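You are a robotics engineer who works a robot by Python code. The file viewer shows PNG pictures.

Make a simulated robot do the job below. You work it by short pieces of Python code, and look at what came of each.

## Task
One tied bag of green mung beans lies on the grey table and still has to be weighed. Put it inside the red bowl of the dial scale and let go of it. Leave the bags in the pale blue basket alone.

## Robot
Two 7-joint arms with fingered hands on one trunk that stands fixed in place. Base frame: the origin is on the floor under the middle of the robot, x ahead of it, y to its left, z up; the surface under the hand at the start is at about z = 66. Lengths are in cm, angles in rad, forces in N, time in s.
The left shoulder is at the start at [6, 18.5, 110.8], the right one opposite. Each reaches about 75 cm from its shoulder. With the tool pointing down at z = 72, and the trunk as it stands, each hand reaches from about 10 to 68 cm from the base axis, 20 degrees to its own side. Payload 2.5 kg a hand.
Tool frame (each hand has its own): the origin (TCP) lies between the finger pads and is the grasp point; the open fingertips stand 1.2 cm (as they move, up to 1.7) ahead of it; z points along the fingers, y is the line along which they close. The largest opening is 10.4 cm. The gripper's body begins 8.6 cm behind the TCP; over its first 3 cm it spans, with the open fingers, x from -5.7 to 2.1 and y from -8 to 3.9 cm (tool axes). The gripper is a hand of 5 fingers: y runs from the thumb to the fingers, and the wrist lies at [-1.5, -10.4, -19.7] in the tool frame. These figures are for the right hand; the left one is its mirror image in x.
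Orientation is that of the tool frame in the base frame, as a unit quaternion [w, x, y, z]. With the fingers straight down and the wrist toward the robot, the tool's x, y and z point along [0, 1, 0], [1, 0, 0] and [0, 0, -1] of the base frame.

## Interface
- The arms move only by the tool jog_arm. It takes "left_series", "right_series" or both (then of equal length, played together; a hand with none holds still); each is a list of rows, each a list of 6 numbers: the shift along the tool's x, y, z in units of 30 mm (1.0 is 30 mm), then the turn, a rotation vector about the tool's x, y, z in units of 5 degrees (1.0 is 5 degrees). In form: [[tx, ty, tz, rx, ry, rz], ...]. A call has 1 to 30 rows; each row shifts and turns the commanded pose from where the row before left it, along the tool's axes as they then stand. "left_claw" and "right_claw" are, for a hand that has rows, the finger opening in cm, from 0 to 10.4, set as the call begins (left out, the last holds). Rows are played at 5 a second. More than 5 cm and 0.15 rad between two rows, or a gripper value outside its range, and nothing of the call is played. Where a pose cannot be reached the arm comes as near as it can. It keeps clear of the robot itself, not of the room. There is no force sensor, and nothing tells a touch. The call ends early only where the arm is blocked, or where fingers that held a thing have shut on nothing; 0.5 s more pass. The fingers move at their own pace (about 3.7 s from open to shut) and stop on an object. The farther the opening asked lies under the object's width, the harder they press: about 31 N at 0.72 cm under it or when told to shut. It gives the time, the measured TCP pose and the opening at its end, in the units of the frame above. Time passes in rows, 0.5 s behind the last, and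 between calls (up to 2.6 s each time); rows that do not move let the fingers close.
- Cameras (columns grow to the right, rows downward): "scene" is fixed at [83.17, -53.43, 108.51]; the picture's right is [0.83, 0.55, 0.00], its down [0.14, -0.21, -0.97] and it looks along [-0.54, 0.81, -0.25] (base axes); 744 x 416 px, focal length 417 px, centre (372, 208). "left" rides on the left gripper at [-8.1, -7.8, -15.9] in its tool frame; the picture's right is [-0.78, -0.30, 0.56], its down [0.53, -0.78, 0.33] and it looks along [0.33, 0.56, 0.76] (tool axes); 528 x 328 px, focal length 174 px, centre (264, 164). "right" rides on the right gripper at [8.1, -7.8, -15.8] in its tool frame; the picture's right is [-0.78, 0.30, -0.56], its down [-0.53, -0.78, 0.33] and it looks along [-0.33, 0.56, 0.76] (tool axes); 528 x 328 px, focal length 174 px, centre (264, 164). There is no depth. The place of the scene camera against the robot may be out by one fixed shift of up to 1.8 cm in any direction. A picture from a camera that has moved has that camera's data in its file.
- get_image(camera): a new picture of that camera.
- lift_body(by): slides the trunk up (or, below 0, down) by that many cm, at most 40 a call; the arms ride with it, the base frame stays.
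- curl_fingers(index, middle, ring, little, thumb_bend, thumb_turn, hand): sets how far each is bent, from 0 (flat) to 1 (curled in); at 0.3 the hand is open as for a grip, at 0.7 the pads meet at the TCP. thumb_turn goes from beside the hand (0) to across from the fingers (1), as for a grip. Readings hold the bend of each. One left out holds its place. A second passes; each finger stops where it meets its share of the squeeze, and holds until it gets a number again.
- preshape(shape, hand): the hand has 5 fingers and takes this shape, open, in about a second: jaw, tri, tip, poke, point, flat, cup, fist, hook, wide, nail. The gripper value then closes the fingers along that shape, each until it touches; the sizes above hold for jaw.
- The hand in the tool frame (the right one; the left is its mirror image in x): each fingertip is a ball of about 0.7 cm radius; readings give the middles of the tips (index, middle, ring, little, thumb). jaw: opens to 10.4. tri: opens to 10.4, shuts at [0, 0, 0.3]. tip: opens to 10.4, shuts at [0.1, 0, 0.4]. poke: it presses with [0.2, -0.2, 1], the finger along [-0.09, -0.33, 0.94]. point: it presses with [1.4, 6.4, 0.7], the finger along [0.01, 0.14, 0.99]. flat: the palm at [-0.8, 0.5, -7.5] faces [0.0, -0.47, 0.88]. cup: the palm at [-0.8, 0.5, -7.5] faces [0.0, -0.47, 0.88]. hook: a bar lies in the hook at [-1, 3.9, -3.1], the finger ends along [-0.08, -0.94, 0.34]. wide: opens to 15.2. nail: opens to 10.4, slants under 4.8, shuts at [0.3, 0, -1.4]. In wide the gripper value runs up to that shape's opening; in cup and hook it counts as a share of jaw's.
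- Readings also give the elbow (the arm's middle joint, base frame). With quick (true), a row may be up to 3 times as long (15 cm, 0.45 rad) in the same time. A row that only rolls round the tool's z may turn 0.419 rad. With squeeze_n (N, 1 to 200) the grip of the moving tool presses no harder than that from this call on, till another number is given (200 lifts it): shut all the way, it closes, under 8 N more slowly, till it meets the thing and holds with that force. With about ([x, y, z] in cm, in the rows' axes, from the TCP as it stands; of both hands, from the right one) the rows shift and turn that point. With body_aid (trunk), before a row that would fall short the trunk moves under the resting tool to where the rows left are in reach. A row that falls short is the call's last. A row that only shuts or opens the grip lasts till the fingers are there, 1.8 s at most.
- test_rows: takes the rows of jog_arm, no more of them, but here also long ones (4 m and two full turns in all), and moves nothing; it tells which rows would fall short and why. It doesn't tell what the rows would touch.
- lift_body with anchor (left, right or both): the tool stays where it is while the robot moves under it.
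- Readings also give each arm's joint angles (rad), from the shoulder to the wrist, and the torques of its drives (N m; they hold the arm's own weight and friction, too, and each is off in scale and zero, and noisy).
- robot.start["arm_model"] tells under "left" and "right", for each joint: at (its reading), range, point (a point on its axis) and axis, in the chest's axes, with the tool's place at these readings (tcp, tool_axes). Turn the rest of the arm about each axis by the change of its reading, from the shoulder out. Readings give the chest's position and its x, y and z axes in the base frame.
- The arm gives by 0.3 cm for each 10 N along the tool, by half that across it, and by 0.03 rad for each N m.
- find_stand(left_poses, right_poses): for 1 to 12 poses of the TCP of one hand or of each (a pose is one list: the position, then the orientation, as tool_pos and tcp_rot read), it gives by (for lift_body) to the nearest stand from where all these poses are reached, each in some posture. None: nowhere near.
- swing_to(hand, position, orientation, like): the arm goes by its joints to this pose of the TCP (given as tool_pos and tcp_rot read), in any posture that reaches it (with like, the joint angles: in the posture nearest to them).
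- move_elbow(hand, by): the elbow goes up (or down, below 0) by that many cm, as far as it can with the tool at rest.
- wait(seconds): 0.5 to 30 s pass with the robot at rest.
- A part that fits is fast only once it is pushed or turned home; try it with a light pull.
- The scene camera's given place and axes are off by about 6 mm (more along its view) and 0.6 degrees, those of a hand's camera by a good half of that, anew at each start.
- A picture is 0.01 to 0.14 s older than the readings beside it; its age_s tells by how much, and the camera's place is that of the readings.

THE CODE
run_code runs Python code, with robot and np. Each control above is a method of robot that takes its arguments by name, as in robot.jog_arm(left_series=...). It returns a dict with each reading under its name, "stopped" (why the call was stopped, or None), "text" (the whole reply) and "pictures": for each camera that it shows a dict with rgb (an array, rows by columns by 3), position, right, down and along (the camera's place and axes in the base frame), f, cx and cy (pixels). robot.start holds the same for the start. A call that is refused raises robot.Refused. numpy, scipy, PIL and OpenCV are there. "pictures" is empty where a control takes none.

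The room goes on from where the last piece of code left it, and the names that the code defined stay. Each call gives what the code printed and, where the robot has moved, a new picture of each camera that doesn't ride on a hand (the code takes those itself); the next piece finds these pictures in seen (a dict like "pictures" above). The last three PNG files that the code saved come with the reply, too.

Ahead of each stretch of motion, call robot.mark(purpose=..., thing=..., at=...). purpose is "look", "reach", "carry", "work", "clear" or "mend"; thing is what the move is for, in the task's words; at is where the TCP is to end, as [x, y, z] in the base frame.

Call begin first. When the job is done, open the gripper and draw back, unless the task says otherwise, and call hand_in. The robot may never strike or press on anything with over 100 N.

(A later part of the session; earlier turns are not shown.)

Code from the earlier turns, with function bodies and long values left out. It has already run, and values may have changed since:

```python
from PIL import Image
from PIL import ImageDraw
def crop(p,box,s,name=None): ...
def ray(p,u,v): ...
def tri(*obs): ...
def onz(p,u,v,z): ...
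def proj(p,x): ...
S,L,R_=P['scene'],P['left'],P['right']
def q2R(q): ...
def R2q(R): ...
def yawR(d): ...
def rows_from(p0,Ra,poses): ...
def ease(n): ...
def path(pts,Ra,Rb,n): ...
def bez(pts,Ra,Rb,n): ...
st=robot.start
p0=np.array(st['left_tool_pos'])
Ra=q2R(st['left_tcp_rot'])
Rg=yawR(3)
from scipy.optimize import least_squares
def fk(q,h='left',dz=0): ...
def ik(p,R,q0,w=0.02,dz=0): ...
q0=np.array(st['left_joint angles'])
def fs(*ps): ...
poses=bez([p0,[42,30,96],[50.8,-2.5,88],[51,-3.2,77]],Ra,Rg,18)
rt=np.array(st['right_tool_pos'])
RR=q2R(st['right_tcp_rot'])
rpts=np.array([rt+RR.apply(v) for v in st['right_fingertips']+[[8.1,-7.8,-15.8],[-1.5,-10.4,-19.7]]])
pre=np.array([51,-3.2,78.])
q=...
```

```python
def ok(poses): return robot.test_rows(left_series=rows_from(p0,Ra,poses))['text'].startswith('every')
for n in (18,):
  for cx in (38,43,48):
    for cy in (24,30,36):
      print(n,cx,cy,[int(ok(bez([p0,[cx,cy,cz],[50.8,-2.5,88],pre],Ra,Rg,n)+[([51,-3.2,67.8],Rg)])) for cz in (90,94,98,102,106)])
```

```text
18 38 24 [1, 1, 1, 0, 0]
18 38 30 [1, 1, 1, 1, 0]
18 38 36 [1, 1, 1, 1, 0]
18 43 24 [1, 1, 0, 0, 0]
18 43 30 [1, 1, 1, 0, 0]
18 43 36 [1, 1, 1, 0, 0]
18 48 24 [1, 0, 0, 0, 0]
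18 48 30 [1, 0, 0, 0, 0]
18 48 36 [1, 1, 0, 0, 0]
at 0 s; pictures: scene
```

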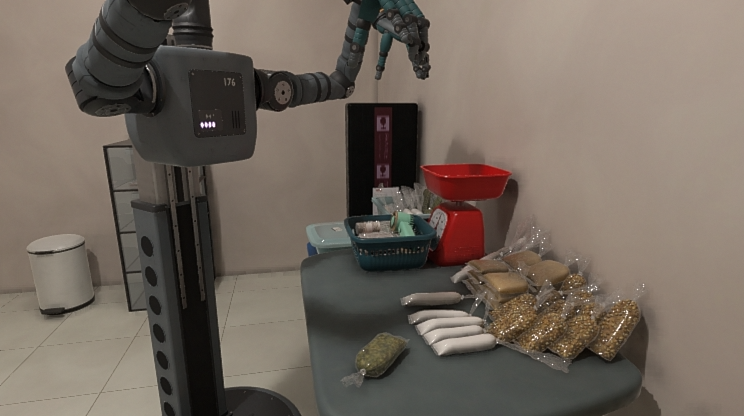

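```python
poses=bez([p0,[37,30,92],[50.8,-2.5,88],pre],Ra,Rg,18)
rows=rows_from(p0,Ra,poses)
print(np.round(np.linalg.norm(np.array(rows)[:,:3],axis=1)*3,1))
assert ok(poses+[([51,-3.2,67.8],Rg)])
robot.mark(purpose='reach',thing='tied bag of green mung beans',at=[51,-3.2,67.8])
r=robot.jog_arm(left_series=rows,left_claw=9.0)
print(r['text'])
def snap(c,name=None,s=2):
    p=robot.get_image(camera=c)['pictures'][c]
    im=Image.fromarray(p['rgb']); im.resize((im.width*s,im.height*s),Image.LANCZOS).save((name or c)+'.png')
    return p
L1=snap('left');R1=snap('right')
```

```text
[1.5 2.2 2.7 3.2 3.6 3.9 4.2 4.3 4.4 4.4 4.3 4.2 3.9 3.6 3.2 2.7 2.2 1.5]
time_s: 5.6
left_tool_pos: [50.91, -3.47, 78.05]
left_tcp_rot: [0.001, 0.687, 0.727, 0.002]
left_opening: 8.92
left_shape: jaw
left_bend: [0.36, 0.35, 0.35, 0.37, 0.35, 0.98]
left_fingertips: [[-0.61, 5.21, 0.32], [1.09, 5.13, 0.44], [2.69, 5.31, -0.01], [4.26, 5.03, -1.58], [-0.02, -5.27, 0.31]]
left_joint angles: [0.981, 0.138, -1.264, 1.447, 0.344, -1.459, 1.237]
left_joint torques: [9.56, -0.86, 5.18, 2.03, -0.56, 0.16, 0.04]
left_elbow: [29.01, 20.35, 96.29]
right_tool_pos: [49.96, 0.39, 114.15]
right_tcp_rot: [0.0, 0.706, 0.708, -0.002]
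right_opening: 10.4
right_shape: jaw
right_bend: [0.3, 0.3, 0.3, 0.3, 0.3, 0.97]
right_fingertips: [[0.48, 5.76, 0.31], [-1.06, 5.96, 0.51], [-2.85, 5.92, 0.01], [-4.27, 5.72, -1.94], [0.01, -5.84, 0.24]]
right_joint angles: [1.991, 0.208, -1.274, 1.33, -1.852, 1.752, -2.08]
right_joint torques: [9.88, 0.25, 4.98, 0.3, -0.49, -0.59, -0.06]
right_elbow: [30.01, -22.03, 122.29]
left joints allow a turn about the tool's z of: [1.92, -0.873]
trunk travel left (down, up): [-66.3, 18.7]
chest position: [0.48, 0.08, 110.93]
chest axes: [[1.0, 0.0, -0.0044], [0.0, 1.0, 0.0001], [0.0044, -0.0001, 1.0]]
at 6 s; pictures: scene, left.png, right.png
```

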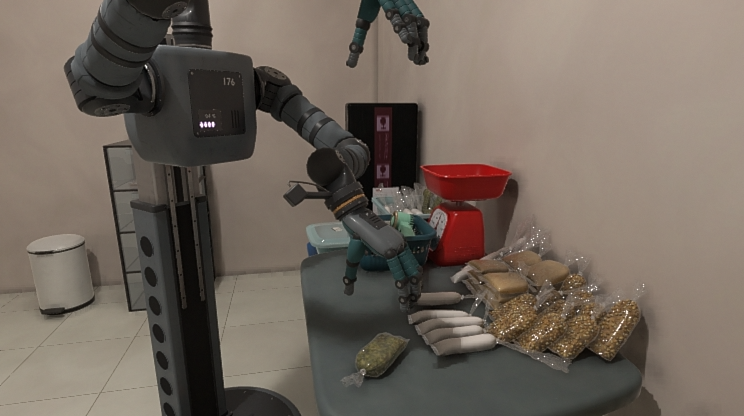

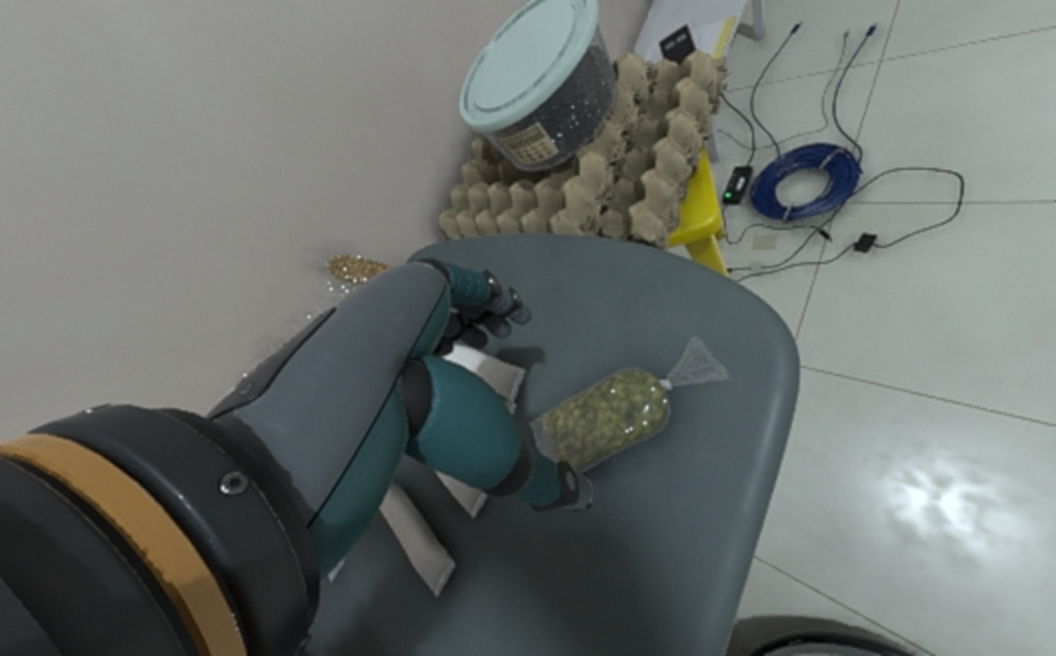

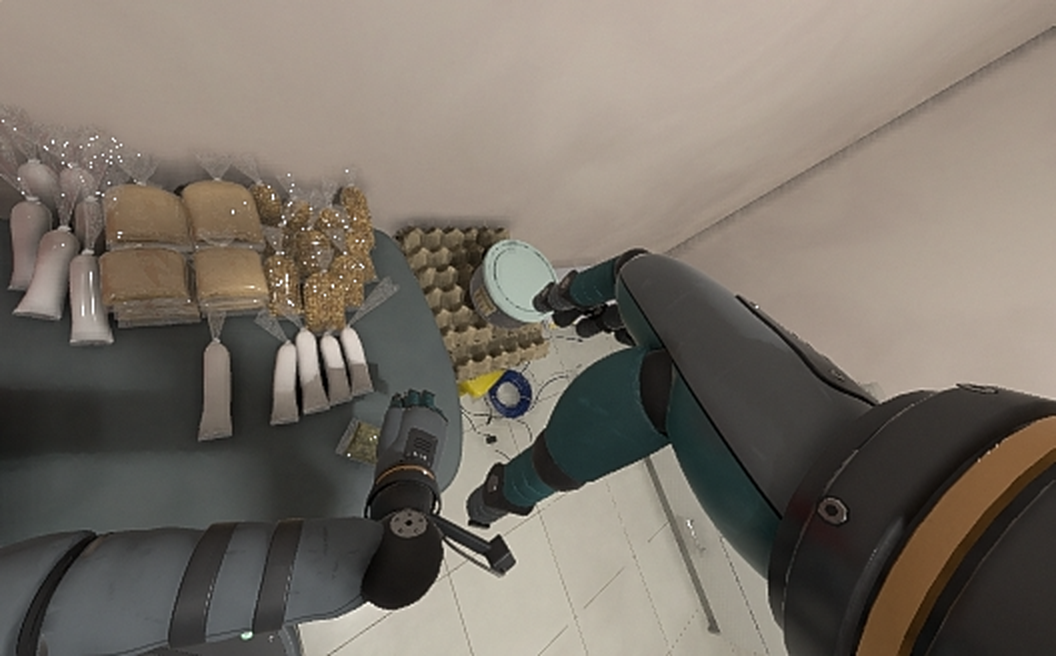

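```python
crop(L1,(250,160,380,260),8,'a.png')
S1=seen['scene']
im=crop(S1,(330,260,440,395),7)
d=ImageDraw.Draw(im)
pc=np.array(r['left_tool_pos']);Rc=q2R(r['left_tcp_rot'])
for v in r['left_fingertips']:
    u=(proj(S1,pc+Rc.apply(v))-[330,260])*7;d.ellipse([u[0]-4,u[1]-4,u[0]+4,u[1]+4],outline='red')
    print(proj(L1,pc+Rc.apply(v)))
im.save('b.png')
print('knot',tri((S,363,371.5),(L,460,86),(R_,207.5,231),(L1,333,192)),tri((L,460,86),(L1,333,192)),tri((R_,207.5,231),(L1,333,192)),tri((S,363,371.5),(L1,333,192)))
```

```text
[258.95349371 159.83001694]
[249.70667373 167.7086655 ]
[238.22061135 171.96643942]
[221.51101092 176.4768044 ]
[285.15236166 247.56237789]
knot (array([51.36, -8.49, 68.59]), [0.22, 0.28, 0.47, 0.38]) (array([51.34, -8.85, 68.54]), [0.05, 0.05]) (array([51.73, -8.58, 66.66]), [0.13, 0.13]) (array([51.44, -8.68, 68.71]), [0.27, 0.27])
at 6 s; pictures: a.png, b.png
```

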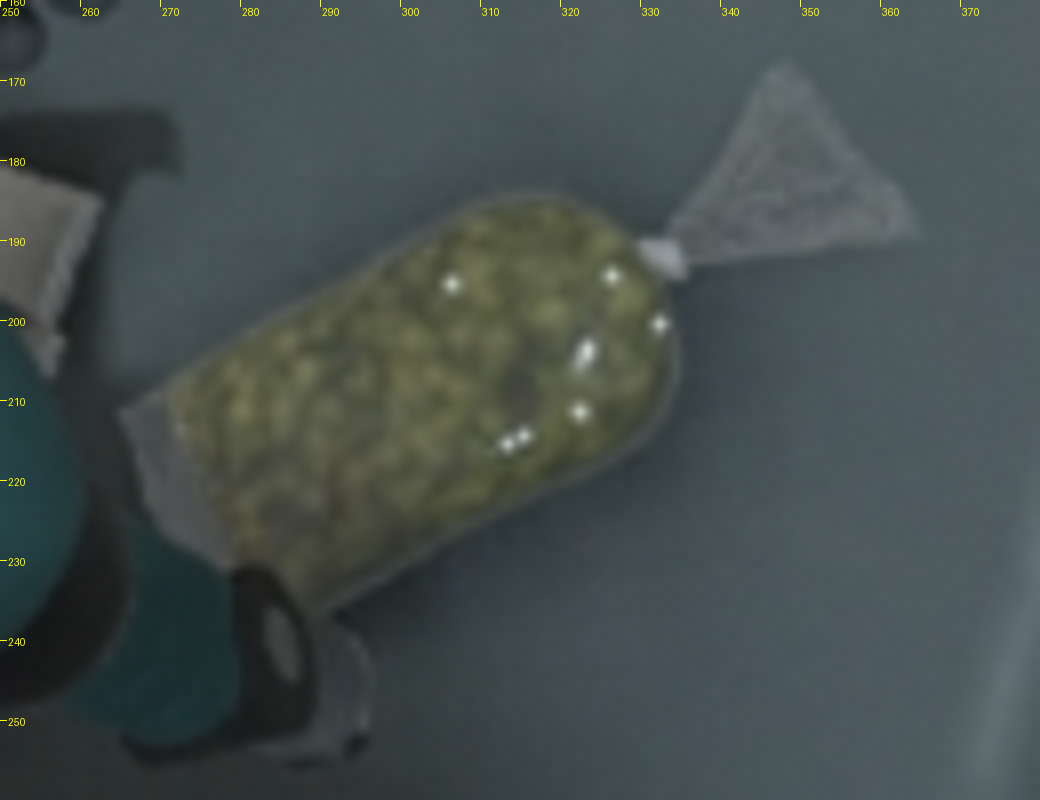

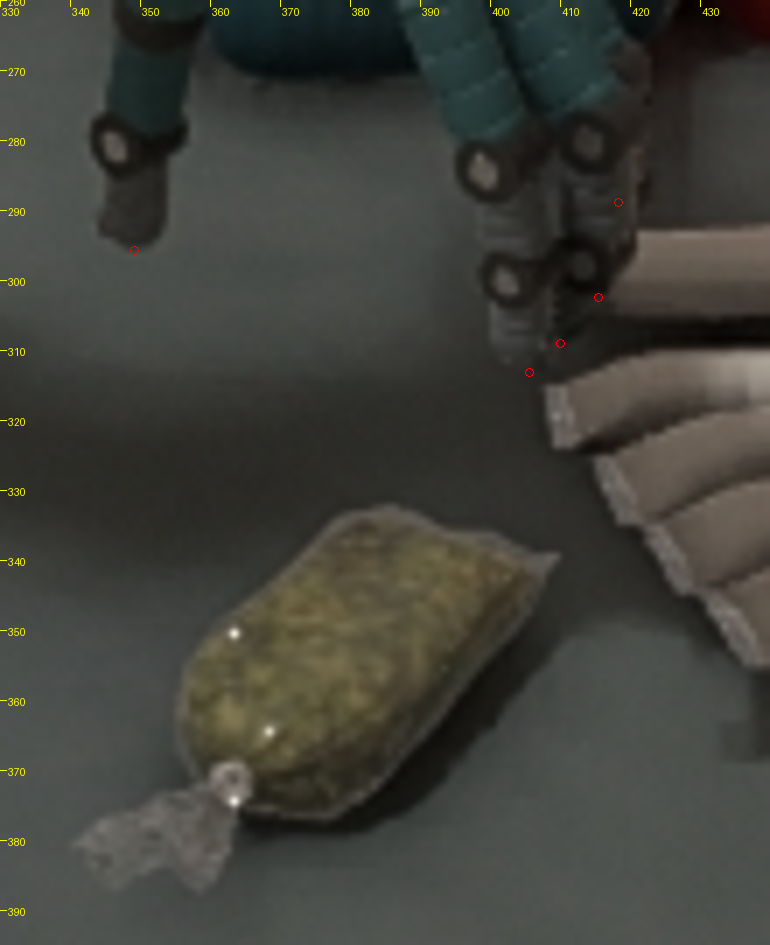

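```python
print('seam',tri((S,410,339),(L,410.5,109),(R_,177,209),(L1,264.7,211.5)),tri((L,410.5,109),(L1,264.7,211.5)))
for q in [(264.7,211.5),(280,202),(295,193.5),(308,186),(333,192),(330,215.5),(311,225.3),(291,235.7),(348,167),(365.5,189.5)]:
    print(q,onz(L1,*q,68.3))
edges={'S':(S,[((374,337.5),(358,352.5)),((405,346),(384,372))]),'L':(L,[((416,105),(445,86)),((430,116),(458,98))]),'R':(R_,[((181,211),(203,220)),((174,228.5),(194,235.5))]),'L1':(L1,[((280,202),(308,186)),((291,235.7),(326,217.7))])}
lines=[]
for k,(p,es) in edges.items():
    for a,b in es:
        o,d1=ray(p,*a);_,d2=ray(p,*b);n=np.cross(d1,d2)
        s=np.hypot(n[0],n[2]);n=n/s*np.sign(n[0]);c=n@o-n[1]*(-3)
        lines.append((n[0],n[2],c));print(k,n.round(3),round(c-n[0]*51.1-n[2]*68.3,2))
```

```text
seam (array([53.28,  3.36, 68.47]), [0.24, 0.19, 0.53, 0.5]) (array([53.4 ,  3.  , 68.12]), [0.05, 0.05])
(264.7, 211.5) [53.27  2.88 68.3 ]
(280, 202) [53.57 -0.45 68.3 ]
(295, 193.5) [53.72 -3.44 68.3 ]
(308, 186) [53.86 -5.88 68.3 ]
(333, 192) [51.36 -8.83 68.3 ]
(330, 215.5) [48.6  -7.02 68.3 ]
(311, 225.3) [48.36 -3.96 68.3 ]
(291, 235.7) [48.07 -0.46 68.3 ]
(348, 167) [ 53.69 -12.28  68.3 ]
(365.5, 189.5) [ 49.88 -12.62  68.3 ]
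S [ 0.774  0.041 -0.633] -2.69
S [ 0.852  0.08  -0.524] 2.18
L [0.905 0.044 0.426] 2.42
L [0.937 0.063 0.35 ] -2.49
R [0.984 0.054 0.176] 2.55
R [0.996 0.068 0.091] -2.65
L1 [0.924 0.049 0.382] 2.41
L1 [0.979 0.076 0.206] -2.77
at 6 s; pictures: none, as the robot has not moved
```

```python
g=np.array([51.0,-3.5,67.9])
poses=bez([pc,g],Rc,Rc,6)
robot.mark(purpose='reach',thing='tied bag of green mung beans',at=g.tolist())
r=robot.jog_arm(left_series=rows_from(pc,Rc,poses))
print(r['stopped'],r['left_tool_pos'],r['left_joint torques'])
if r['stopped'] is None and np.linalg.norm(np.array(r['left_tool_pos'])-g)<0.7:
    r=robot.jog_arm(left_series=[[0]*6],left_claw=0,squeeze_n=15)
print(r['text'])
L2=snap('left')
crop(robot.get_image(camera='scene')['pictures']['scene'],(320,280,440,400),7,'b.png')
```

```text
None [51.01, -3.28, 68.1] [9.41, -0.71, 4.48, 2.24, -0.51, 0.06, 0.05]
time_s: 12.2
left_tool_pos: [50.99, -3.43, 68.07]
left_tcp_rot: [0.0, 0.687, 0.726, 0.001]
left_opening: 0.4
left_shape: jaw
left_bend: [0.71, 0.72, 0.71, 0.72, 0.57, 1.0]
left_fingertips: [[-0.36, -0.15, 0.22], [1.02, -0.03, 0.37], [2.79, 0.09, 0.11], [4.29, 0.28, -1.32], [-0.32, -2.1, 0.17]]
left_joint angles: [0.85, 0.075, -1.353, 1.161, 0.22, -1.171, 1.297]
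left_joint torques: [9.46, -0.77, 4.46, 2.11, -0.36, 0.11, -0.01]
left_elbow: [26.81, 18.53, 93.23]
right_tool_pos: [49.95, 0.38, 114.16]
right_tcp_rot: [-0.001, 0.706, 0.708, -0.001]
right_opening: 10.4
right_shape: jaw
right_bend: [0.3, 0.3, 0.3, 0.3, 0.3, 0.97]
right_fingertips: [[0.48, 5.76, 0.31], [-1.06, 5.96, 0.51], [-2.85, 5.92, 0.01], [-4.27, 5.72, -1.94], [0.01, -5.84, 0.24]]
right_joint angles: [1.993, 0.206, -1.274, 1.325, -1.85, 1.752, -2.084]
right_joint torques: [9.59, 0.22, 4.95, 0.47, -0.52, -0.66, -0.15]
right_elbow: [30.14, -21.96, 122.26]
left joints allow a turn about the tool's z of: [0.873, -0.524]
trunk travel left (down, up): [-66.3, 18.7]
chest position: [0.46, -0.1, 110.86]
chest axes: [[1.0, 0.0, -0.0042], [0.0, 1.0, 0.0002], [0.0042, -0.0002, 1.0]]
at 13 s; pictures: scene, left.png, b.png
```

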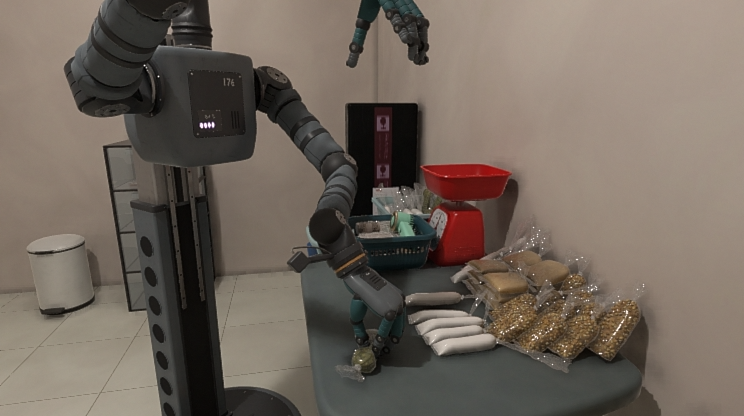

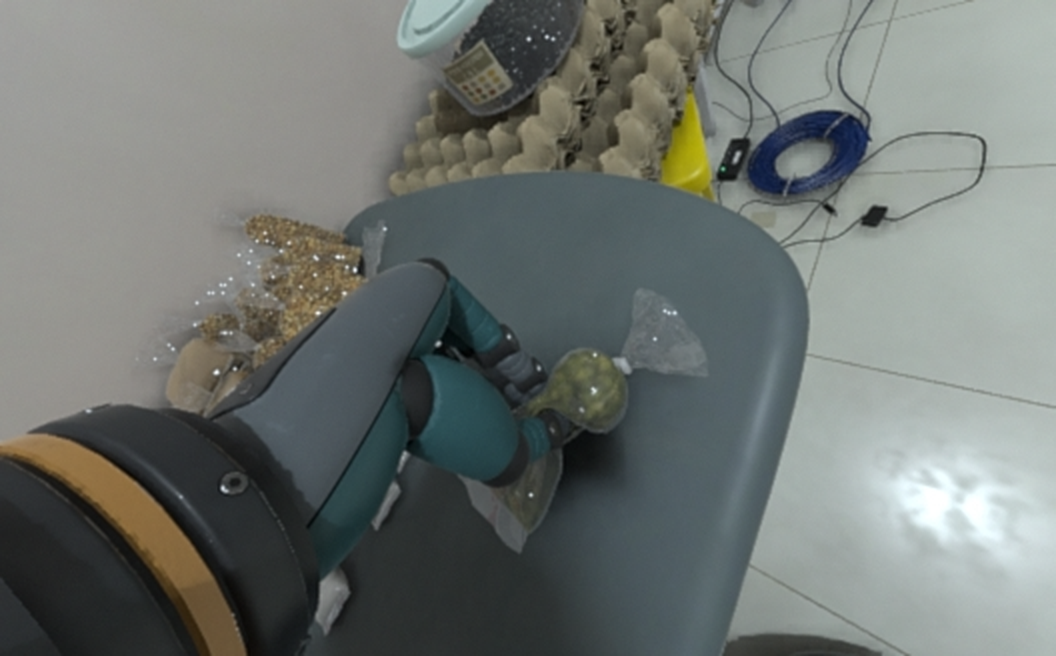

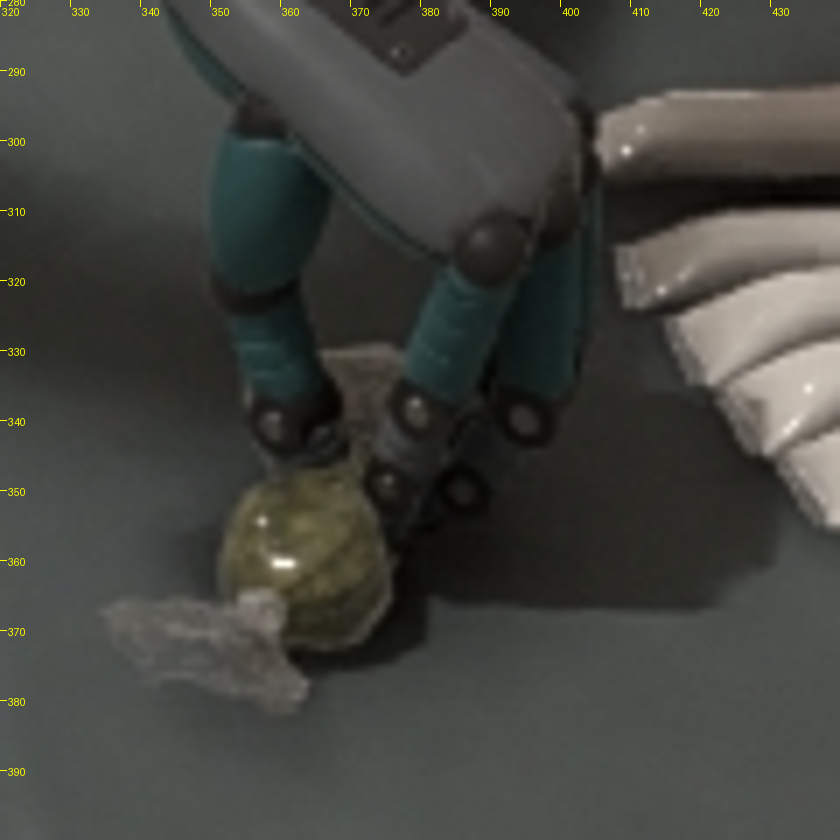

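```python
pc=np.array(r['left_tool_pos']);Rc=q2R(r['left_tcp_rot'])
poses=bez([pc,pc+[0,0,6],[50.3,-0.5,79]],Rc,Rc,7)
robot.mark(purpose='carry',thing='tied bag of green mung beans',at=[43,52,87])
r=robot.jog_arm(left_series=rows_from(pc,Rc,poses))
def brief(r): print('stopped',r['stopped'],*[f"\n{k}: {r[k]}" for k in r if k.startswith('left')])
brief(r)
L3=snap('left')
S3=robot.get_image(camera='scene')['pictures']['scene']
crop(S3,(320,230,440,350),7,'b.png')
R3=robot.get_image(camera='right')['pictures']['right']
crop(R3,(140,170,260,280),7,'c.png')
```

```text
stopped None 
left_tool_pos: [50.34, -0.53, 79.02] 
left_tcp_rot: [0.0, 0.687, 0.726, 0.002] 
left_opening: 0.11 
left_shape: jaw 
left_bend: [0.71, 0.72, 0.72, 0.72, 0.6, 0.99] 
left_fingertips: [[-0.34, -0.19, 0.31], [1.08, -0.09, 0.42], [2.69, 0.05, 0.05], [4.29, 0.28, -1.32], [-0.34, -1.6, 0.22]] 
left_joint angles: [0.972, 0.253, -1.244, 1.581, 0.374, -1.487, 1.225] 
left_joint torques: [10.36, -0.21, 6.22, 1.79, -0.47, 0.27, -0.02] 
left_elbow: [28.2, 23.43, 96.82] 
left joints allow a turn about the tool's z of: [1.92, -1.222]
at 16 s; pictures: scene, left.png, b.png, c.png
```

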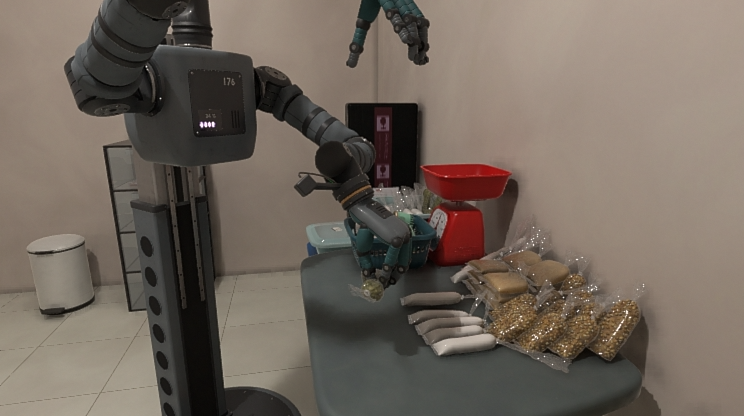

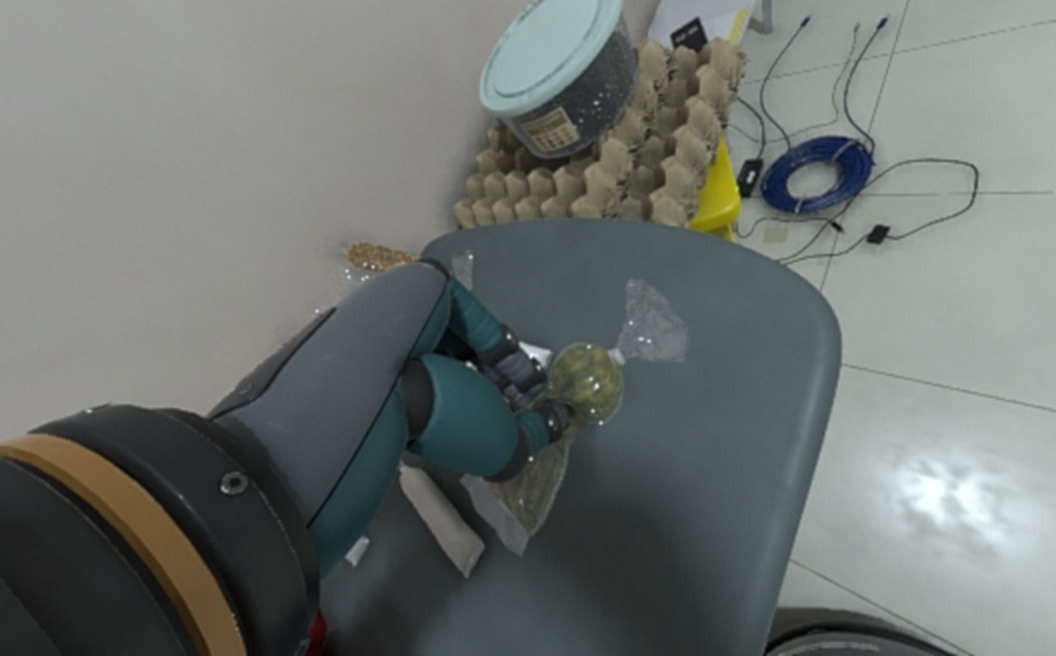

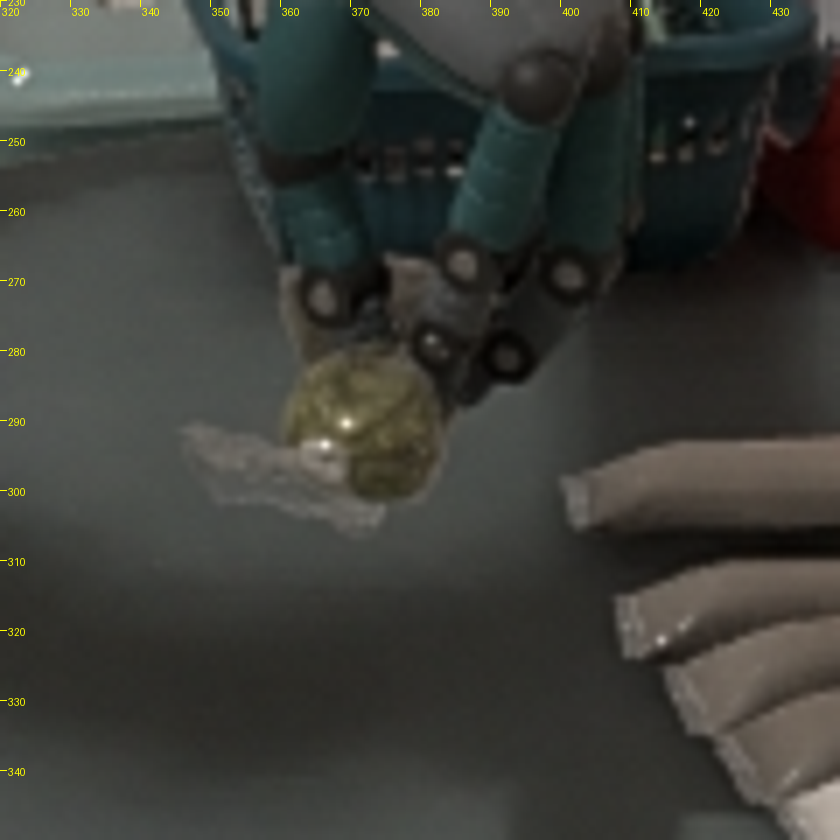

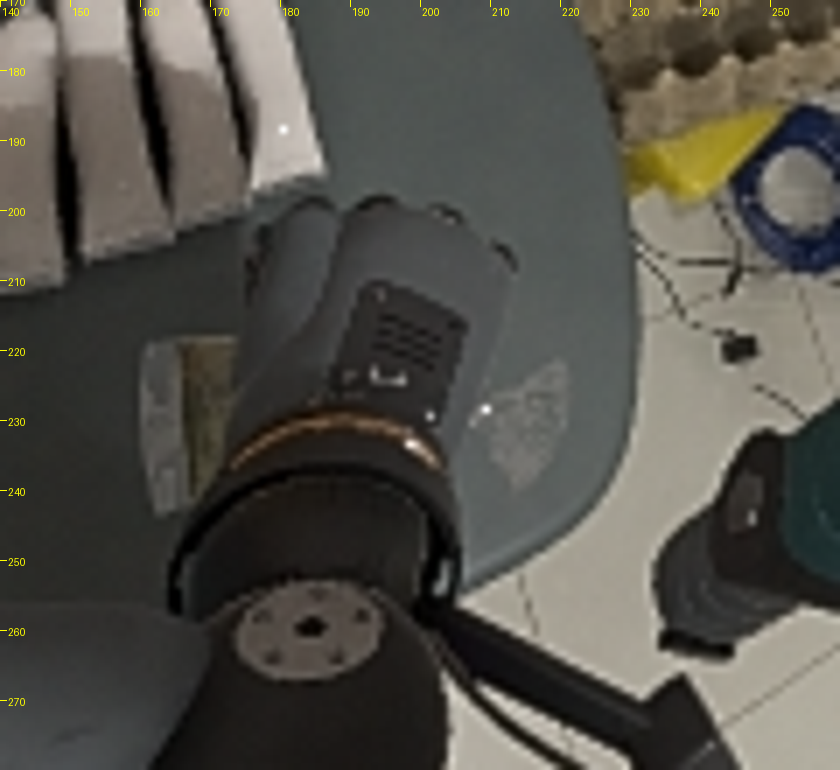

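```python
pc=np.array(r['left_tool_pos']);Rc=q2R(r['left_tcp_rot'])
bagT={}
for n,o in {'knot':[(S3,366,295),(L3,308.5,178)],'seam1':[(L3,231,238),(R3,160.5,218)],'seam2':[(L3,260,278),(R3,162,243)],'tail1':[(L3,314,139.5),(S3,375,303),(R3,220,221)],'tail2':[(L3,343,180),(S3,345.5,291),(R3,213.5,240)],'ball':[(S3,372,290.5),(L3,293,191)]}.items():
    x,e=tri(*o);bagT[n]=Rc.inv().apply(x-pc);print(n,x,e,bagT[n].round(1))
def rr(c,a,b,rad,th,z,n=12):
    pts=[]
    for k,(sx,sy) in enumerate([(1,1),(-1,1),(-1,-1),(1,-1)]):
        for t in np.linspace(0,np.pi/2,n)+k*np.pi/2:
            pts.append([sx*(a-rad)+rad*np.cos(t),sy*(b-rad)+rad*np.sin(t)])
    pts=np.array(pts+pts[:1]);M=np.array([[np.cos(th),-np.sin(th)],[np.sin(th),np.cos(th)]])
    return np.c_[pts@M.T+c,np.full(len(pts),z)]
def dpoly(q,poly):
    a=poly[:-1];b=poly[1:];t=np.clip(((q-a)*(b-a)).sum(1)/((b-a)**2).sum(1),0,1)
    return np.linalg.norm(a+t[:,None]*(b-a)-q,axis=1).min()
obs=[(L,[(254,161),(275,164.5),(291,168.5),(298,174),(301,184),(295,207),(287,231),(245,166),(237.5,185)]),(S,[(420.5,166.5),(430,172),(440,176.5),(452,177.5),(480,176),(505,175),(512,173),(500,168.5),(486,164.5),(465,163.5),(430,165)])]
def f(x):
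    o=rr(x[:2],x[2],x[3],x[4],x[5],x[6]);res=[]
    for p,qs in obs:
        poly=np.array([proj(p,v) for v in o]);res+=[dpoly(np.array(q),poly) for q in qs]
    return res
fit=least_squares(f,[43,52,9,10,3,np.radians(48),90.6]);print(fit.x.round(2),np.degrees(fit.x[5]),np.round(fit.fun,1))
im=crop(S,(400,145,530,275),8);d=ImageDraw.Draw(im);x=fit.x
for o in (rr(x[:2],x[2],x[3],x[4],x[5],x[6]),rr(x[:2],x[2]-2,x[3]-2,2.5,x[5],85)):
    d.line([tuple((proj(S,v)-[400,145])*8) for v in o],fill='cyan')
im.save('a.png')
```

```text
knot [49.86 -5.53 79.58] [0.29, 0.29] [-5.  -0.8 -0.6]
seam1 [48.19  6.62 77.51] [0.06, 0.06] [ 7.3 -1.8  1.5]
seam2 [43.28  3.19 77.98] [0.02, 0.02] [ 4.1 -6.8  1. ]
tail1 [53.08 -7.48 79.9 ] [0.46, 0.22, 0.38] [-7.1  2.4 -0.9]
tail2 [47.94 -7.88 80.6 ] [0.53, 0.23, 0.4] [-7.2 -2.8 -1.6]
ball [49.55 -3.5  79.38] [0.36, 0.36] [-2.9 -1.  -0.4]
[42.74 51.87 10.45 10.19  4.78  0.78 90.63] 44.958210227750655 [0.2 0.2 0.1 0.3 0.2 0.3 0.1 0.9 0.1 0.  0.4 0.4 0.3 0.4 0.5 0.8 0.2 0.
 0.2 0.2]
at 16 s; pictures: a.png
```

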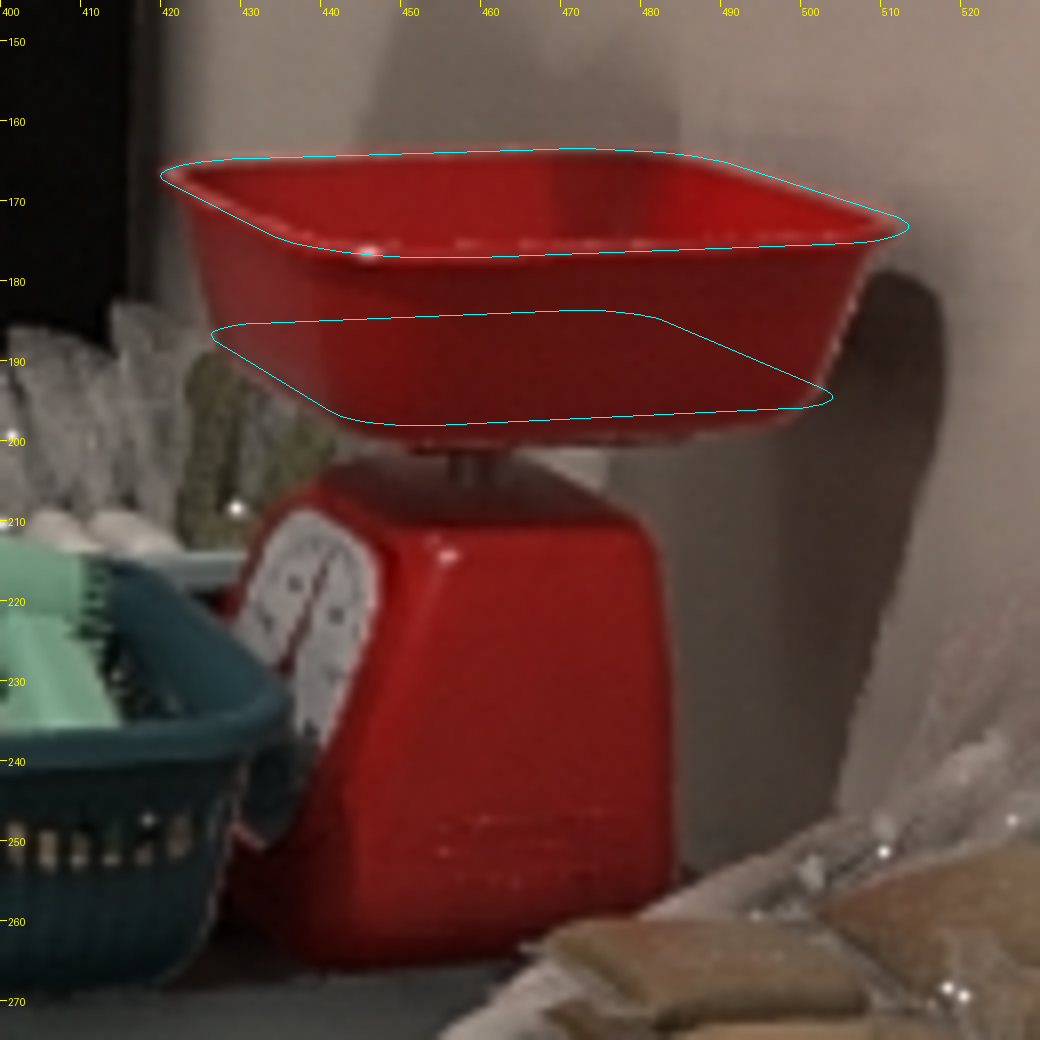

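```python
above=np.array([42.7,50.9,95.0])
poses=bez([pc,[49,10,90],[42.8,49,108],above],Rc,Rc,22)
rows=rows_from(pc,Rc,poses)
for p,R in poses:
    lp=np.array([p+R.apply([-8.1,-7.8,-15.9]),p+R.apply([1.5,-10.4,-19.7])])
    print(p.round(1),round(np.linalg.norm(lp[:,None]-rpts[None],axis=2).min(),1))
t=robot.test_rows(left_series=rows_from(pc,Rc,poses+[([42.7,50.9,87],Rc)]))['text'];print(t)
assert t.startswith('every') and min(p[2] for p,_ in poses if p[1]>29)>=94.9
robot.mark(purpose='carry',thing='tied bag of green mung beans',at=[42.7,50.9,87.2])
r=robot.jog_arm(left_series=rows)
brief(r)
L4=snap('left')
S4=robot.get_image(camera='scene')['pictures']['scene']
crop(S4,(400,100,530,230),7,'b.png')
```

```text
[50.2  0.3 79.8] 15.0
[50.1  1.5 80.9] 14.2
[49.9  3.  82.2] 13.4
[49.6  4.9 83.6] 12.9
[49.3  7.1 85.1] 12.9
[48.9  9.5 86.7] 11.7
[48.5 12.2 88.3] 10.7
[48.1 15.  89.9] 10.7
[47.6 18.1 91.4] 11.8
[47.2 21.2 93. ] 13.9
[46.7 24.4 94.4] 16.6
[46.2 27.7 95.7] 19.6
[45.7 31.  96.9] 22.4
[45.2 34.3 97.9] 24.0
[44.7 37.4 98.7] 25.9
[44.2 40.5 99.3] 28.2
[43.8 43.4 99.5] 30.6
[43.4 46.  99.4] 33.0
[43.1 48.2 98.7] 35.3
[42.8 49.8 97.5] 37.3
[42.7 50.6 96.1] 38.6
[42.7 50.9 95. ] 39.4
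every row is in reach
left fingertips at the last pose, as now bent (base frame): [[42.7, 50.6, 86.5], [42.5, 52.1, 86.5], [42.5, 53.7, 86.8], [42.8, 55.3, 88.1], [41.0, 50.4, 86.6]]
stopped None 
left_tool_pos: [42.85, 50.97, 94.87] 
left_tcp_rot: [0.0, 0.687, 0.726, 0.0] 
left_opening: 0.02 
left_shape: jaw 
left_bend: [0.71, 0.72, 0.72, 0.72, 0.62, 1.0] 
left_fingertips: [[-0.48, -0.11, 0.33], [1.18, -0.17, 0.29], [2.68, -0.1, -0.02], [4.29, 0.28, -1.32], [-0.26, -1.58, 0.25]] 
left_joint angles: [0.831, 1.611, -0.723, 1.435, 1.658, -1.035, -0.127] 
left_joint torques: [5.57, 5.53, 7.97, 0.31, 0.05, 0.65, 0.07] 
left_elbow: [7.19, 45.43, 111.64] 
left joints allow a turn about the tool's z of: [0.873, -2.618]
at 23 s; pictures: scene, left.png, b.png
```

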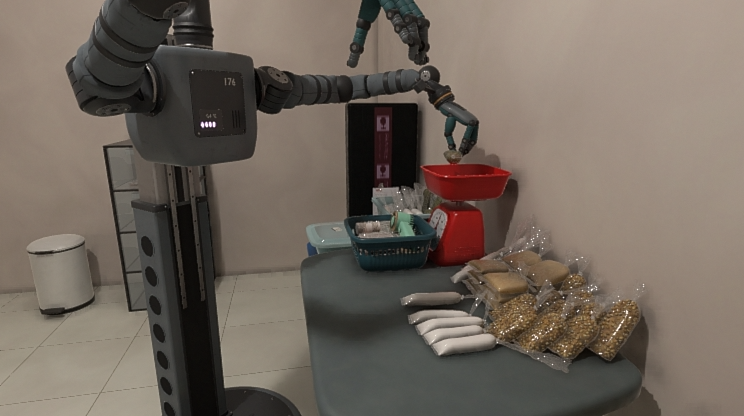

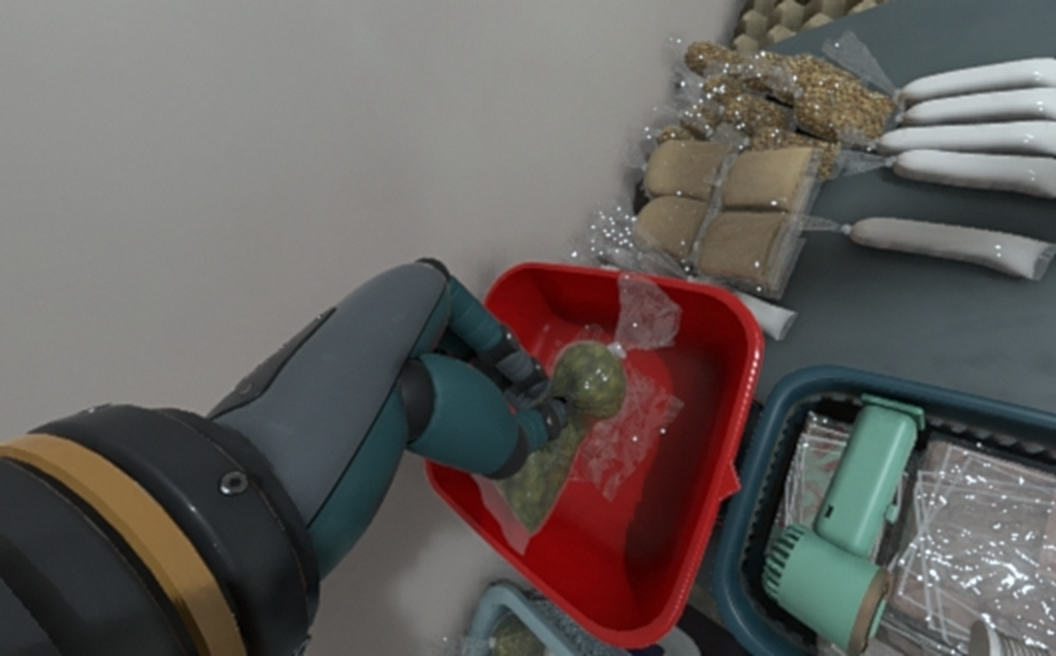

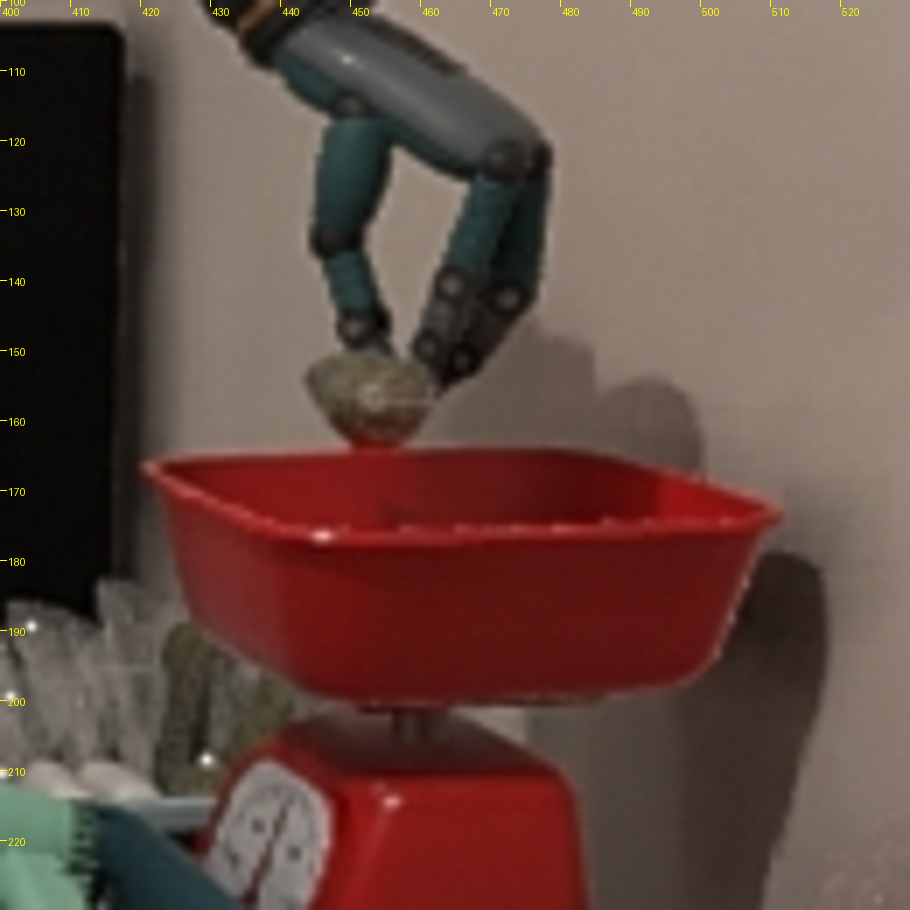

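```python
obs4=obs+[(L4,[(244,148),(252,136),(265,131),(310,135),(355,141.5),(372,151),(382,172),(374,210),(352,277),(338,314),(317,324),(295,316),(260,285),(220,250),(212.5,235)])]
def f2(x,ob):
    o=rr(x[:2],x[2],x[3],x[4],x[5],x[6]);res=[]
    for p,qs in ob:
        poly=np.array([proj(p,v) for v in o]);res+=[dpoly(np.array(q),poly) for q in qs]
    return res
for ob in (obs4,[obs4[0],obs4[2]]):
    ft=least_squares(f2,fit.x,args=(ob,));print(ft.x.round(2),np.degrees(ft.x[5]),np.round(ft.fun,1))
print('film',tri((L,292.5,195.5),(L4,341.5,202)),tri((L,276.5,220),(L4,305,251)))
x=ft.x
im=crop(L4,(200,120,400,328),5);d=ImageDraw.Draw(im)
for o in (rr(x[:2],x[2],x[3],x[4],x[5],x[6]),rr(x[:2],x[2]-2.5,x[3]-2.5,2.5,x[5],84.5)):
    d.line([tuple((proj(L4,v)-[200,120])*5) for v in o],fill='cyan')
im.save('a.png')
```

```text
[43.34 51.68 10.26  9.69  4.16  0.8  90.6 ] 45.58114570113566 [0.4 0.1 0.5 0.3 1.1 2.1 1.7 0.2 0.3 1.9 0.4 0.5 0.1 0.6 0.6 1.  0.2 0.2
 0.9 0.6 0.7 0.8 0.1 0.8 0.  0.3 0.7 0.3 1.2 0.3 0.1 0.4 0.4 0.4 0.5]
[43.61 52.01 10.59  9.99  4.29  0.79 89.94] 45.52659744862336 [0.7 0.3 1.  1.2 0.2 1.2 0.8 0.  0.4 0.7 0.8 0.2 1.  0.2 0.  0.4 0.6 0.8
 0.  0.2 0.4 0.4 0.4 0.5]
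film (array([41.68, 45.36, 83.69]), [0.01, 0.01]) (array([37.45, 52.94, 83.92]), [0.11, 0.11])
at 23 s; pictures: a.png
```

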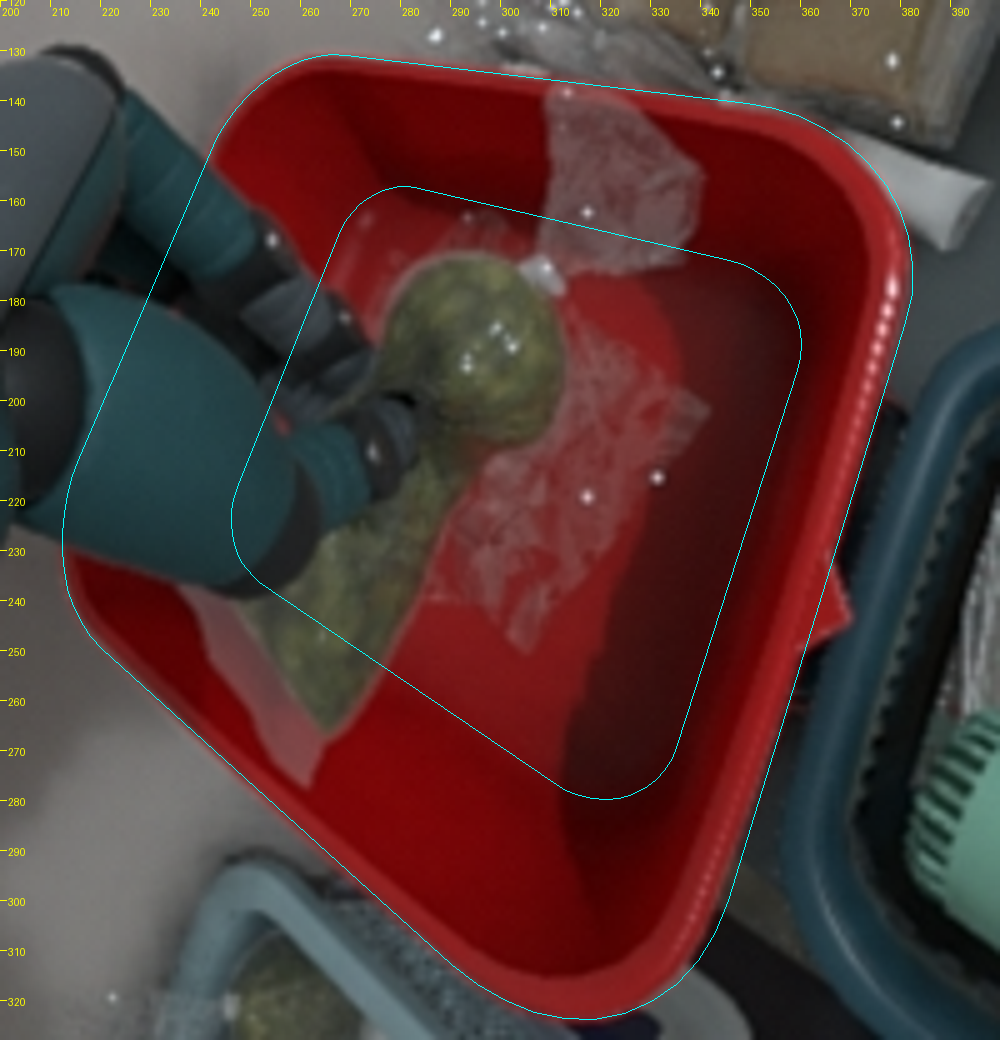

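```python
pc=np.array(r['left_tool_pos']);Rc=q2R(r['left_tcp_rot'])
pl=np.array([43.4,51.0,86.5])
robot.mark(purpose='carry',thing='tied bag of green mung beans',at=pl.tolist())
r=robot.jog_arm(left_series=rows_from(pc,Rc,bez([pc,pl],Rc,Rc,7)))
brief(r)
if r['stopped'] is None and np.linalg.norm(np.array(r['left_tool_pos'])-pl)<0.7:
    robot.mark(purpose='clear',thing='tied bag of green mung beans',at=pl.tolist())
    r=robot.jog_arm(left_series=[[0]*6],left_claw=8.0)
    brief(r)
L5=snap('left')
S5=robot.get_image(camera='scene')['pictures']['scene']
crop(S5,(400,130,530,270),7,'b.png')
```

```text
stopped None 
left_tool_pos: [43.32, 51.08, 86.35] 
left_tcp_rot: [0.0, 0.687, 0.726, 0.0] 
left_opening: 0.02 
left_shape: jaw 
left_bend: [0.71, 0.72, 0.72, 0.72, 0.62, 1.0] 
left_fingertips: [[-0.48, -0.11, 0.33], [1.18, -0.17, 0.29], [2.68, -0.1, -0.02], [4.29, 0.28, -1.32], [-0.26, -1.45, 0.21]] 
left_joint angles: [0.688, 1.573, -0.857, 1.405, 1.7, -0.757, -0.166] 
left_joint torques: [5.16, 6.8, 6.92, 0.14, 0.08, 0.53, 0.04] 
left_elbow: [7.96, 45.52, 110.66] 
left joints allow a turn about the tool's z of: [0.873, -2.443]
stopped None 
left_tool_pos: [43.29, 51.11, 86.45] 
left_tcp_rot: [0.0, 0.687, 0.726, 0.0] 
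left_opening: 7.9 
left_shape: jaw 
left_bend: [0.39, 0.39, 0.39, 0.4, 0.4, 0.99] 
left_fingertips: [[-0.62, 4.81, 0.43], [1.15, 4.74, 0.4], [2.77, 4.66, 0.01], [4.37, 4.73, -1.36], [0.03, -4.84, 0.18]] 
left_joint angles: [0.689, 1.569, -0.857, 1.403, 1.696, -0.761, -0.166] 
left_joint torques: [5.1, 6.76, 7.36, 0.09, 0.11, 0.67, 0.01] 
left_elbow: [7.96, 45.42, 110.69] 
left joints allow a turn about the tool's z of: [0.873, -2.443]
at 27 s; pictures: scene, left.png, b.png
```

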